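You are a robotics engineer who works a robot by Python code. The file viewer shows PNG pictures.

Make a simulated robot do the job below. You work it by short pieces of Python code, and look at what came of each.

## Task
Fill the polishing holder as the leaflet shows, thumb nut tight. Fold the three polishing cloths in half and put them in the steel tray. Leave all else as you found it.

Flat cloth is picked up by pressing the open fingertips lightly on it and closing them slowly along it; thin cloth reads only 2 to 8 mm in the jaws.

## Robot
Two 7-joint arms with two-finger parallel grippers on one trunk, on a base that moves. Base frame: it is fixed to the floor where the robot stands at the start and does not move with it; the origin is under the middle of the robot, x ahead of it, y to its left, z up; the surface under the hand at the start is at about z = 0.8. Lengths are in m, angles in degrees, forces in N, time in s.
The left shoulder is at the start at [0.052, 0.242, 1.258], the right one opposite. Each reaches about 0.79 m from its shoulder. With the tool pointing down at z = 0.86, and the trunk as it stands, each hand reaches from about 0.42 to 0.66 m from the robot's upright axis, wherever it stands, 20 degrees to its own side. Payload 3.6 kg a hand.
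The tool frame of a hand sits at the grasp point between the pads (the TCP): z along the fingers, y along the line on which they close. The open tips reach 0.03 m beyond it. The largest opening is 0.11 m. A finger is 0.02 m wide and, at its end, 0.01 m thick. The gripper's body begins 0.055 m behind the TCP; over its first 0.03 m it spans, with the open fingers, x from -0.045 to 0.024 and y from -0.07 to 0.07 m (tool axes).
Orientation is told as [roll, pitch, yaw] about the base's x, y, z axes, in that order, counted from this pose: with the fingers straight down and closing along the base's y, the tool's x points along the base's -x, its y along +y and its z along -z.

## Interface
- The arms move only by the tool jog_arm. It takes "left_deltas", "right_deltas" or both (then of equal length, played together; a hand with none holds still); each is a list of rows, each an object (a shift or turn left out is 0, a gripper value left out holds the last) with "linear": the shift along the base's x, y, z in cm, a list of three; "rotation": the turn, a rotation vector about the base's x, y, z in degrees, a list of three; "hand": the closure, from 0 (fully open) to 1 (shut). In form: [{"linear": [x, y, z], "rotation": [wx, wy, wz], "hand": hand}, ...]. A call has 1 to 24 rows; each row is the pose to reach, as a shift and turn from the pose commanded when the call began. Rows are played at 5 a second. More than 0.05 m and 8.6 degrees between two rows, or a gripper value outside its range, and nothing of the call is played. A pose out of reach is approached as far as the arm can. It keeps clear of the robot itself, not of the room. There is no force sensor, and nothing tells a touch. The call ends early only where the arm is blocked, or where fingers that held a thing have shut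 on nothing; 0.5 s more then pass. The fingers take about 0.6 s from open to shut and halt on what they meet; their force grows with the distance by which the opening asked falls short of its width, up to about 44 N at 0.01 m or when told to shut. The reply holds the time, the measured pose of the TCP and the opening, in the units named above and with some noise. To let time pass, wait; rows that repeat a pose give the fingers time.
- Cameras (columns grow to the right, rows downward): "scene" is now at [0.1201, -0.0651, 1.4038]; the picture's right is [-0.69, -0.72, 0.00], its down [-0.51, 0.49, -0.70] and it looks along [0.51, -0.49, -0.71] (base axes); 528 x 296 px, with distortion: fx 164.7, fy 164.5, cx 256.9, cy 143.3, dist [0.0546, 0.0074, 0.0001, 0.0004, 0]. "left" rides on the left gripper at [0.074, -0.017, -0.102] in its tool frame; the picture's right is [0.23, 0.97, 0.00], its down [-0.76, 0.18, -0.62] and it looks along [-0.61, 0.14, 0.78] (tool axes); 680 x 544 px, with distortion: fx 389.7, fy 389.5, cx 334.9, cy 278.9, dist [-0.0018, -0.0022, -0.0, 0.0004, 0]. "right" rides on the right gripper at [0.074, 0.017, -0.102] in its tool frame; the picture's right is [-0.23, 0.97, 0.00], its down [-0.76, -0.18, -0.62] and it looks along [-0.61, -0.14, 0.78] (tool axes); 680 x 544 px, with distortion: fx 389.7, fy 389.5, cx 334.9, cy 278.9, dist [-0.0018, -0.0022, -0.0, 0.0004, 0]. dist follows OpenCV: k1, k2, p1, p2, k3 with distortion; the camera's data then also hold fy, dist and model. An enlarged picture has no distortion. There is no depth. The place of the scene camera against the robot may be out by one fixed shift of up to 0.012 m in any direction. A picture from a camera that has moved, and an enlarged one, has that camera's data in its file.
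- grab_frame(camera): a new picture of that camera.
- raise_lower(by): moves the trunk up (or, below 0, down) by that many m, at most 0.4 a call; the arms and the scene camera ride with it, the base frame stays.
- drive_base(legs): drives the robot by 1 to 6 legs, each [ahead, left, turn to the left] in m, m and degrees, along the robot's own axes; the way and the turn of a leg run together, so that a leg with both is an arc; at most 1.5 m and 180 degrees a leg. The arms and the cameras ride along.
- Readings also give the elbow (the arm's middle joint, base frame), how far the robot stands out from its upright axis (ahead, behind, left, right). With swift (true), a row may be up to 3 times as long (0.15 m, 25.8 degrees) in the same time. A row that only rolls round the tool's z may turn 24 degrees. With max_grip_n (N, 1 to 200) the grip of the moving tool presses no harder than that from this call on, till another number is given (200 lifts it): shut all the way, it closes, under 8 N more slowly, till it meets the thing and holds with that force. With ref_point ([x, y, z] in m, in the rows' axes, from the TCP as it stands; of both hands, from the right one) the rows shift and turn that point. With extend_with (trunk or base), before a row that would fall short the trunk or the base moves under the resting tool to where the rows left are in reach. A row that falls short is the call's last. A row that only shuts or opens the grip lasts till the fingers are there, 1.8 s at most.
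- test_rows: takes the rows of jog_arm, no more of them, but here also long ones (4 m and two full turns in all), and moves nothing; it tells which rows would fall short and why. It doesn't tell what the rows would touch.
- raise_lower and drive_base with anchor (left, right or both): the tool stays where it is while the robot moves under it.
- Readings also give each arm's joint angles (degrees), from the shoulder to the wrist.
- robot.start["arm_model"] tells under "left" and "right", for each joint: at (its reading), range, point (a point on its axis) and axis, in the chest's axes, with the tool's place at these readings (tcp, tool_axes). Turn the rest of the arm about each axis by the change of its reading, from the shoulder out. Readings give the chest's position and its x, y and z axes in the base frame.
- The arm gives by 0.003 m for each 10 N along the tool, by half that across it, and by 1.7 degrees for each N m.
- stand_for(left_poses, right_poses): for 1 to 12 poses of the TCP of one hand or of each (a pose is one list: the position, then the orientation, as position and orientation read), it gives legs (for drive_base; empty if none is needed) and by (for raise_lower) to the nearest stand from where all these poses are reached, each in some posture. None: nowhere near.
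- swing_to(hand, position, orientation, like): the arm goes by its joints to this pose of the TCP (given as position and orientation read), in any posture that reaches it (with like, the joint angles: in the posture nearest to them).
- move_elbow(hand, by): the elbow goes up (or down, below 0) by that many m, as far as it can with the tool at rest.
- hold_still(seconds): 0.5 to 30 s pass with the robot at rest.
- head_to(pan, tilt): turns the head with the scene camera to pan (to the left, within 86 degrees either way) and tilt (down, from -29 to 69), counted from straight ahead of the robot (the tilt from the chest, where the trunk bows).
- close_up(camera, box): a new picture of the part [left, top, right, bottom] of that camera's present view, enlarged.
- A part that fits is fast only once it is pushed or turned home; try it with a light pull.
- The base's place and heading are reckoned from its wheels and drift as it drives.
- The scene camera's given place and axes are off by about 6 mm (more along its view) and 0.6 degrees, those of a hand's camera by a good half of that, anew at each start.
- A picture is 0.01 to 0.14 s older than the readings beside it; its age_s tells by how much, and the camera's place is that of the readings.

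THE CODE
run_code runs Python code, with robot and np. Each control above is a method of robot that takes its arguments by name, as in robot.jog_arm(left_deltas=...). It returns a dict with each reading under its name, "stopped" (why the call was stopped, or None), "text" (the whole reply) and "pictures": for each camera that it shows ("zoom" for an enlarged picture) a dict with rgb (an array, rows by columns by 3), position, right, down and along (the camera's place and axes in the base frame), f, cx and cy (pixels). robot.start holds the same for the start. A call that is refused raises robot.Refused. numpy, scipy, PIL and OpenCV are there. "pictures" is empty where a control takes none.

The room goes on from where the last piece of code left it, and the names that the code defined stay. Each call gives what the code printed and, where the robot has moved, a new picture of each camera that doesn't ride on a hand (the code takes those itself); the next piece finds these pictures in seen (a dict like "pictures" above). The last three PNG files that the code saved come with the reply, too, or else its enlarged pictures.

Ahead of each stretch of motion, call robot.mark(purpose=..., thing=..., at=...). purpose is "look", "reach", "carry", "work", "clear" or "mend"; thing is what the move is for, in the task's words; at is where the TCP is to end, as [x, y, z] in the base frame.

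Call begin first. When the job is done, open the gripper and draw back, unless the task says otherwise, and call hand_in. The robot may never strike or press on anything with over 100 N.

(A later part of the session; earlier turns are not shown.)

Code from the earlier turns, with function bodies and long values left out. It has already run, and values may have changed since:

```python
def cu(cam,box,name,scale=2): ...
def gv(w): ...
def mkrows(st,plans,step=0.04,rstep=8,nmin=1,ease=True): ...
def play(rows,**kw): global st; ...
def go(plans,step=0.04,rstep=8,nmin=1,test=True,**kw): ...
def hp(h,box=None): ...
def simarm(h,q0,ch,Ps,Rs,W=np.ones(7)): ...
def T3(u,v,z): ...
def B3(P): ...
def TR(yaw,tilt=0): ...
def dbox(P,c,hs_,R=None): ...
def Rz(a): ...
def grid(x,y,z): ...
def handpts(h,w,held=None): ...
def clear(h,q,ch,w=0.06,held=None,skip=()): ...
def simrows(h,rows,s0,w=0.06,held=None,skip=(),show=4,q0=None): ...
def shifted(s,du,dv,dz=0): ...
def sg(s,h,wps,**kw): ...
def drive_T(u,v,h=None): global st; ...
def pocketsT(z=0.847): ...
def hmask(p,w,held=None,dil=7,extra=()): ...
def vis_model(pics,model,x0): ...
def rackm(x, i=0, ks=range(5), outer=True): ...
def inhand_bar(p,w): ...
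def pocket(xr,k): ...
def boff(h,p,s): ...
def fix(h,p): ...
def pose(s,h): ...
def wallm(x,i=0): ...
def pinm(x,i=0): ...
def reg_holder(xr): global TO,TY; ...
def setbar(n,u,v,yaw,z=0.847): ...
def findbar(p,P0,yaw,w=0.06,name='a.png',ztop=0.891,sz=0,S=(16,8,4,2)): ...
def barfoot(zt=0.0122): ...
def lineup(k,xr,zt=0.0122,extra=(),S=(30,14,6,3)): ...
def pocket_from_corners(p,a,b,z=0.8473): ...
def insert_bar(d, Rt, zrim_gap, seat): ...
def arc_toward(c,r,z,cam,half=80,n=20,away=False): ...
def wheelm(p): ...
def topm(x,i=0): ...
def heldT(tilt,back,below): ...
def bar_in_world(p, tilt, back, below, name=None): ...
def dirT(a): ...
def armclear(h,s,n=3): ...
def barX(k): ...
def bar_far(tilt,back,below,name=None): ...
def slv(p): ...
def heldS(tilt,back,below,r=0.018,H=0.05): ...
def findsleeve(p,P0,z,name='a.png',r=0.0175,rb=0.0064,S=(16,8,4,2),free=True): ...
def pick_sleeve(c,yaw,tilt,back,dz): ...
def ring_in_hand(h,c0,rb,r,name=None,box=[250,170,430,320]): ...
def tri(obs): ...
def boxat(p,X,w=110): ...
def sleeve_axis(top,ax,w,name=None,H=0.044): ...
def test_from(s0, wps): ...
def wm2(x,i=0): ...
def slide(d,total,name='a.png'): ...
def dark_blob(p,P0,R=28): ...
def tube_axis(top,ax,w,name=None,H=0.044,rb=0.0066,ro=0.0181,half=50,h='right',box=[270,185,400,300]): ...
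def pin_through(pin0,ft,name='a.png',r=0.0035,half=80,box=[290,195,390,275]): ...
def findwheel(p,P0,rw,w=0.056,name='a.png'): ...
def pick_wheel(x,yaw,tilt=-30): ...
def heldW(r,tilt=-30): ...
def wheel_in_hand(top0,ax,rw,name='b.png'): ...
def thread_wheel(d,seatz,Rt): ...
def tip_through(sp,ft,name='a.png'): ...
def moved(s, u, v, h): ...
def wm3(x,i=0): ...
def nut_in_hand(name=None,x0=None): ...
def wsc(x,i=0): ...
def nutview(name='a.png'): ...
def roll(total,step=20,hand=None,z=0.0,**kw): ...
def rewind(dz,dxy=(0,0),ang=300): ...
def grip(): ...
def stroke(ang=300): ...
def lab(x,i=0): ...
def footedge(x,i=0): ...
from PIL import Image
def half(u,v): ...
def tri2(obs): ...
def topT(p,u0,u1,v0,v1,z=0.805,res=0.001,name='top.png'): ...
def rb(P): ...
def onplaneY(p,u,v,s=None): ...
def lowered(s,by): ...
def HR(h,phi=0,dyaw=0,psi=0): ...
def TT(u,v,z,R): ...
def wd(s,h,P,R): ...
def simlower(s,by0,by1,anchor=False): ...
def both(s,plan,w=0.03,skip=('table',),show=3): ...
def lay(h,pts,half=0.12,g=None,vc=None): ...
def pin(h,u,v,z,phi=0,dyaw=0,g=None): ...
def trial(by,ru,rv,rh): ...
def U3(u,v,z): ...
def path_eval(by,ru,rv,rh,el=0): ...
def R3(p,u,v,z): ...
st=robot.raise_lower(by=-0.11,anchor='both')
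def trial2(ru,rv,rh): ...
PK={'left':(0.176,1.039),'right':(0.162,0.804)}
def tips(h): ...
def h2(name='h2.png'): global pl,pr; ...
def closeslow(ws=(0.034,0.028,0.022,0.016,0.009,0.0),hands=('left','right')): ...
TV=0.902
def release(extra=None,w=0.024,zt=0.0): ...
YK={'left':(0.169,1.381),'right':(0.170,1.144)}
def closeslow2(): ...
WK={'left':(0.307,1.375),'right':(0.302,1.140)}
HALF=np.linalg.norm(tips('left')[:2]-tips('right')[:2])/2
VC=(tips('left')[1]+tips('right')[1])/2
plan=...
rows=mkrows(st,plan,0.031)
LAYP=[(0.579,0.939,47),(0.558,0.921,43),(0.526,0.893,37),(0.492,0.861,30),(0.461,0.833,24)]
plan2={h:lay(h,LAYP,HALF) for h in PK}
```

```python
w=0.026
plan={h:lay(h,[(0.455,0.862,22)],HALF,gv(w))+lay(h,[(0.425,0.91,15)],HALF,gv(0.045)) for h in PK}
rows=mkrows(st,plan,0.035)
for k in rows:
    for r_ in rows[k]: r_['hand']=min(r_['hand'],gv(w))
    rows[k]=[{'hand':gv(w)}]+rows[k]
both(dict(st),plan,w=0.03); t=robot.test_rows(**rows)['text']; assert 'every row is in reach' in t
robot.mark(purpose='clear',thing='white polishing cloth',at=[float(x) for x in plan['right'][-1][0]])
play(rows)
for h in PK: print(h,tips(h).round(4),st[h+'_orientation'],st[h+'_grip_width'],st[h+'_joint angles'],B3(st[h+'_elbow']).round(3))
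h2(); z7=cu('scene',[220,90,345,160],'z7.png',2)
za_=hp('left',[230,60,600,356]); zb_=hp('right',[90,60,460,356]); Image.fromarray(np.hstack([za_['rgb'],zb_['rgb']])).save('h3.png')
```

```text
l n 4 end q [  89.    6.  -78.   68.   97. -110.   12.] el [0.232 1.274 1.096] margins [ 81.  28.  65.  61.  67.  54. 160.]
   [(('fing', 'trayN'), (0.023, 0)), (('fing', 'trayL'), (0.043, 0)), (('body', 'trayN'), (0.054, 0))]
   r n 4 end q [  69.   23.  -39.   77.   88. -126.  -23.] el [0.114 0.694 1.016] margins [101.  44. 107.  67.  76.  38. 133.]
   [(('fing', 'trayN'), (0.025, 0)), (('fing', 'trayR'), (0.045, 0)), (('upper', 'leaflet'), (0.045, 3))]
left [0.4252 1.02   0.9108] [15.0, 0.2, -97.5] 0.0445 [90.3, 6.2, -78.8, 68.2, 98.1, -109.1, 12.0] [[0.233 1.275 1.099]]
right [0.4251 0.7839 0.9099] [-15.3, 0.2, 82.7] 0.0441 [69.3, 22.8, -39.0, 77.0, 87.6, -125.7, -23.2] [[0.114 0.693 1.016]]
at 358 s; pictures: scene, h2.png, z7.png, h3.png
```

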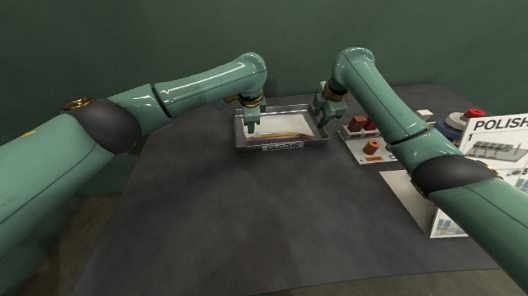

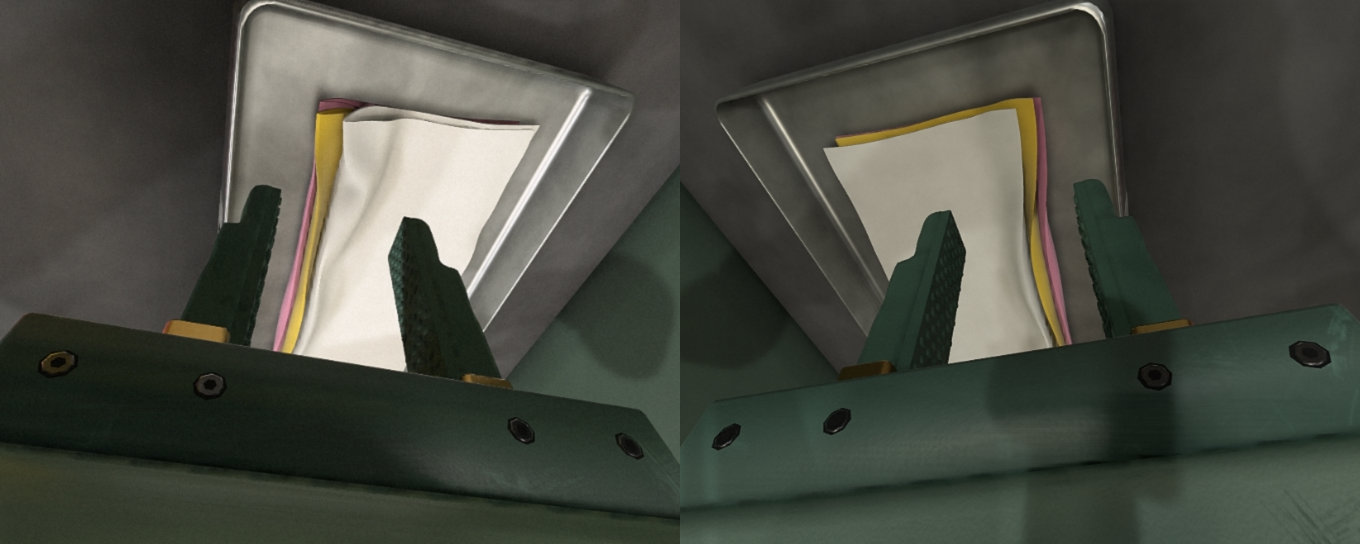

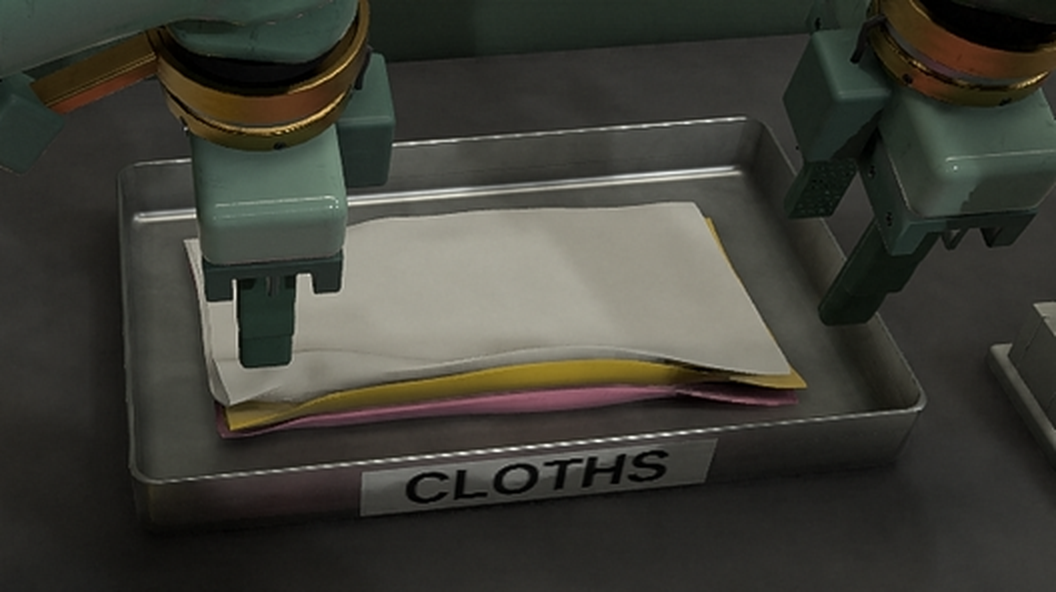

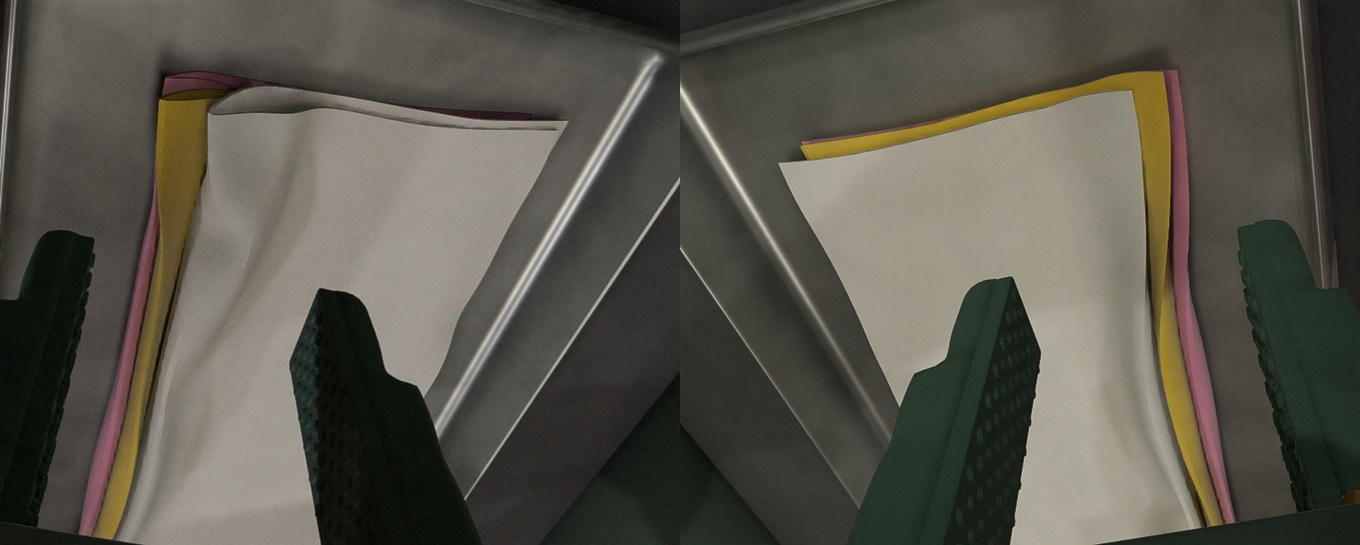

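```python
plan={'left':[pin('left',0.33,1.07,0.925,7,0,gv(0.08)),pin('left',0.17,1.14,0.90,0,0,gv(0.11))],'right':[pin('right',0.33,0.84,0.925,7,0,gv(0.08)),pin('right',0.16,0.90,0.88,0,0,gv(0.11))]}
both(dict(st),plan,w=0.11)
print(robot.test_rows(**mkrows(st,plan))['text'])
```

```text
l n 9 end q [  92.   35.  -88.  132.  120. -113.   52.] el [0.213 1.427 1.108] margins [ 77.  31.  59.  12.  43.  47. 120.]
   [(('fing', 'trayN'), (0.064, 0)), (('fing', 'trayL'), (0.075, 0)), (('body', 'trayN'), (0.144, 0))]
   r n 9 end q [  69.   37.  -68.  130.  124. -136.   39.] el [0.074 0.634 1.022] margins [ 96.  46.  79.  14.  38.  22. 133.]
   [(('upper', 'leaflet'), (0.034, 3)), (('fore', 'leaflet'), (0.043, 3)), (('fing', 'trayN'), (0.063, 0))]
every row is in reach
at 358 s; pictures: scene
```

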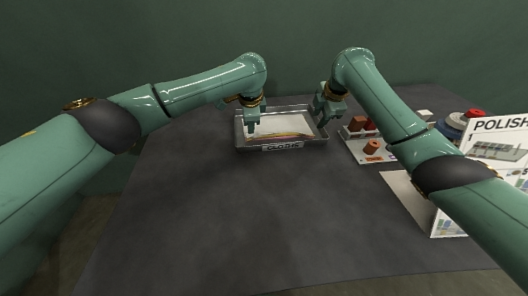

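```python
plan['right']=[pin('right',0.33,0.86,0.925,7,0,gv(0.08)),pin('right',0.16,0.92,0.88,0,0,gv(0.11))]
plan['left']=[pin('left',0.33,1.095,0.925,7,0,gv(0.08)),pin('left',0.18,1.17,0.89,0,0,gv(0.11))]
robot.mark(purpose='clear',thing='white polishing cloth',at=[float(x) for x in plan['right'][-1][0]])
go(plan,step=0.04)
for h in PK: print(h,tips(h).round(4),st[h+'_grip_width'],st[h+'_joint angles'],B3(st[h+'_elbow']).round(3))
zf1=cu('scene',[225,95,335,157],'f1.png',2); zf2=cu('scene',[330,90,500,186],'f2.png',2); zf3=cu('scene',[400,100,528,250],'f3.png',3)
```

```text
left [0.1804 1.1693 0.8896] 0.1085 [89.3, 41.0, -87.7, 133.2, 117.2, -112.4, 46.0] [[0.196 1.458 1.101]]
right [0.1602 0.9203 0.8798] 0.1092 [71.3, 33.8, -70.3, 128.6, 122.6, -134.8, 41.3] [[0.088 0.649 1.024]]
at 360 s; pictures: scene, f1.png, f2.png, f3.png
```

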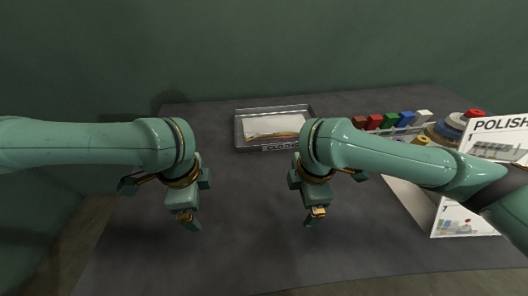

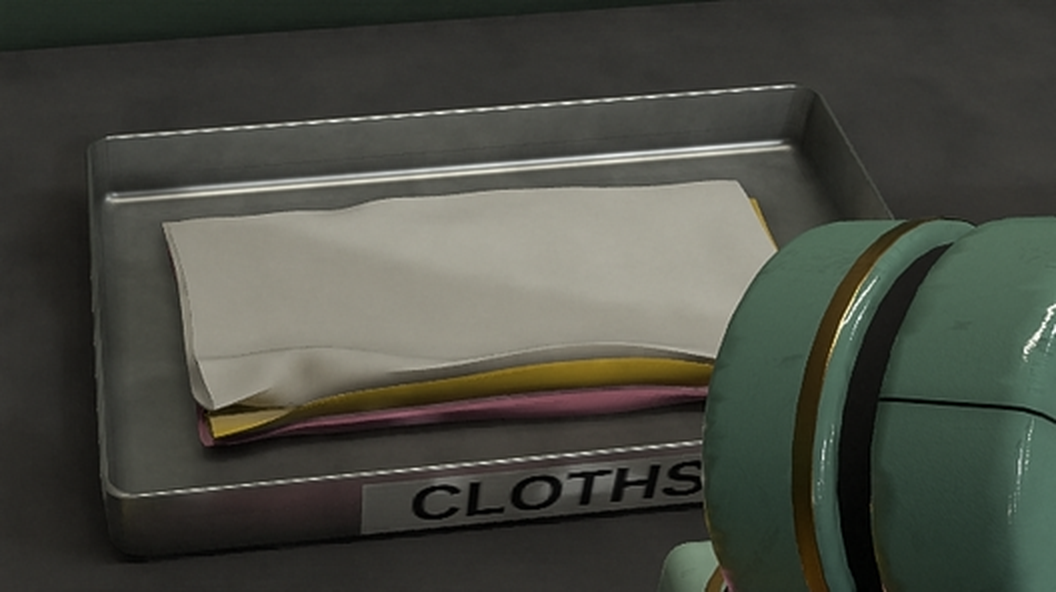

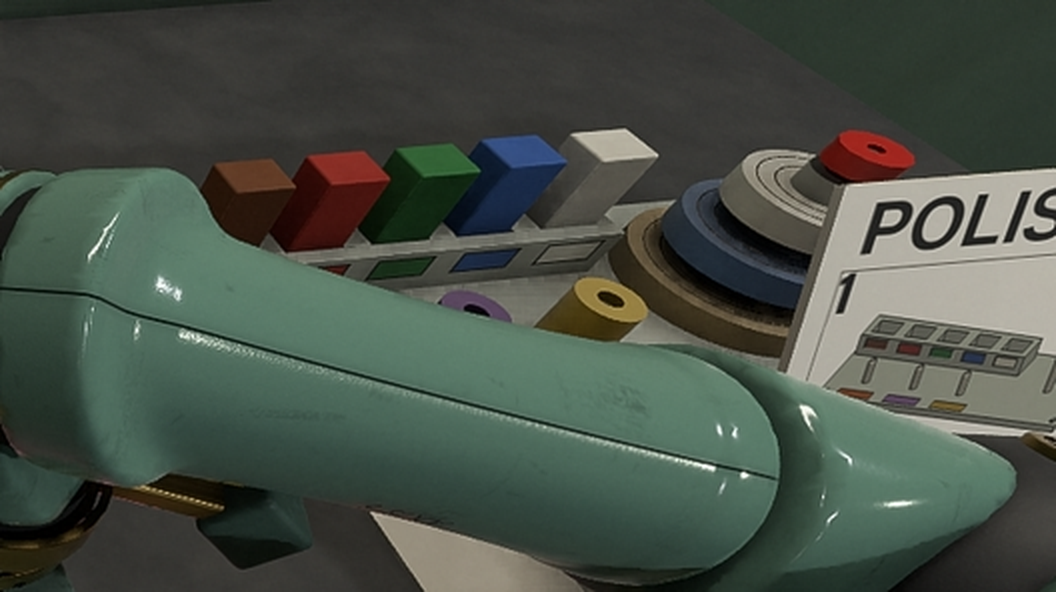

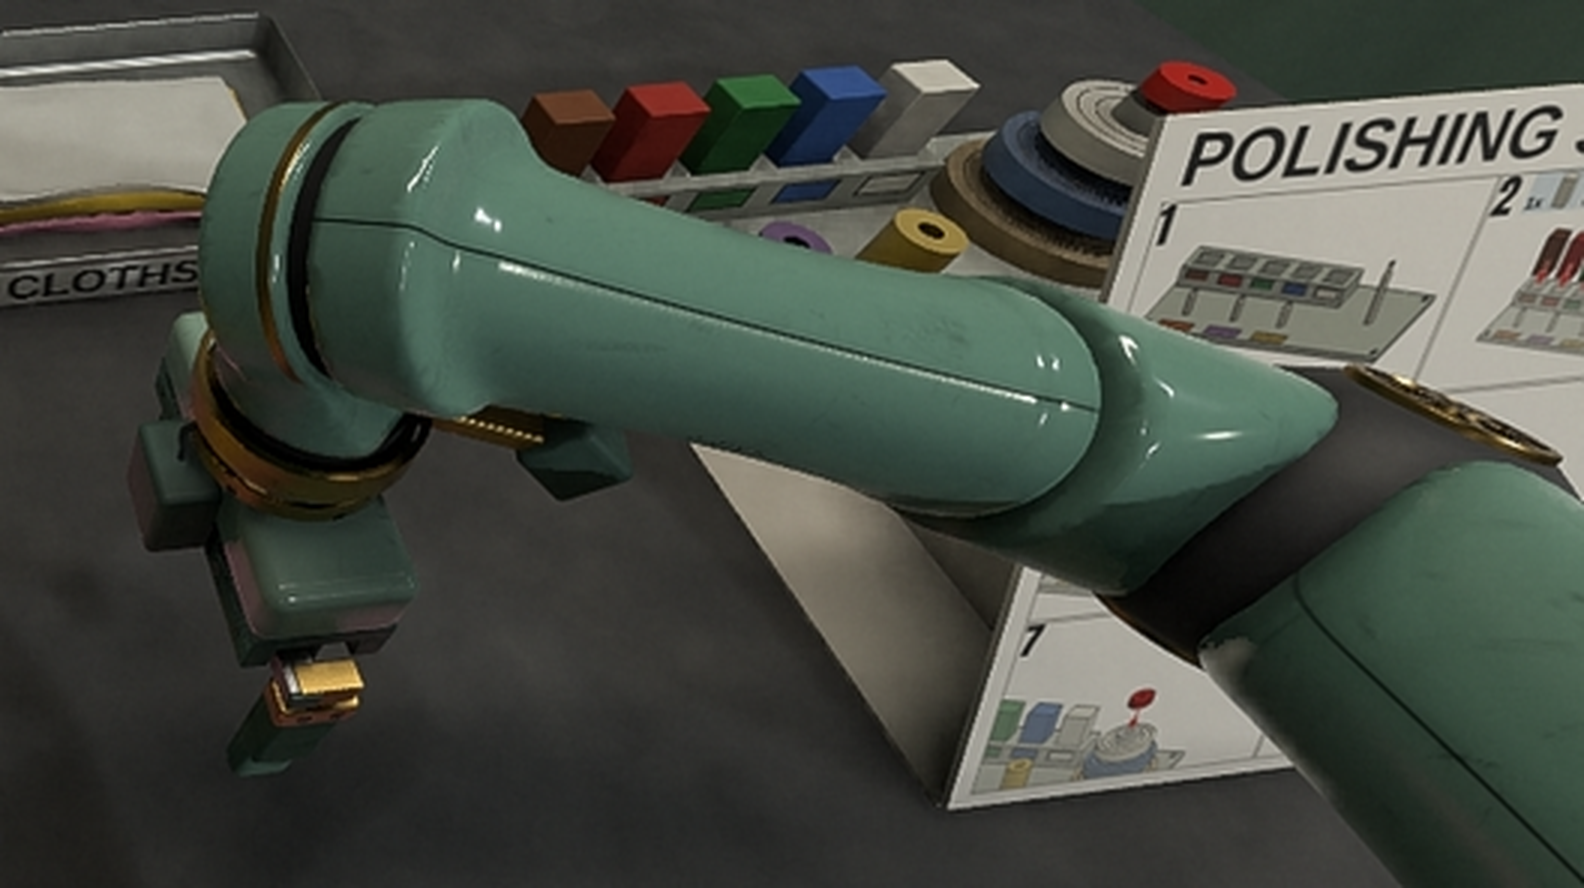

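Request:
hand_in()

```text
Handed in.
```

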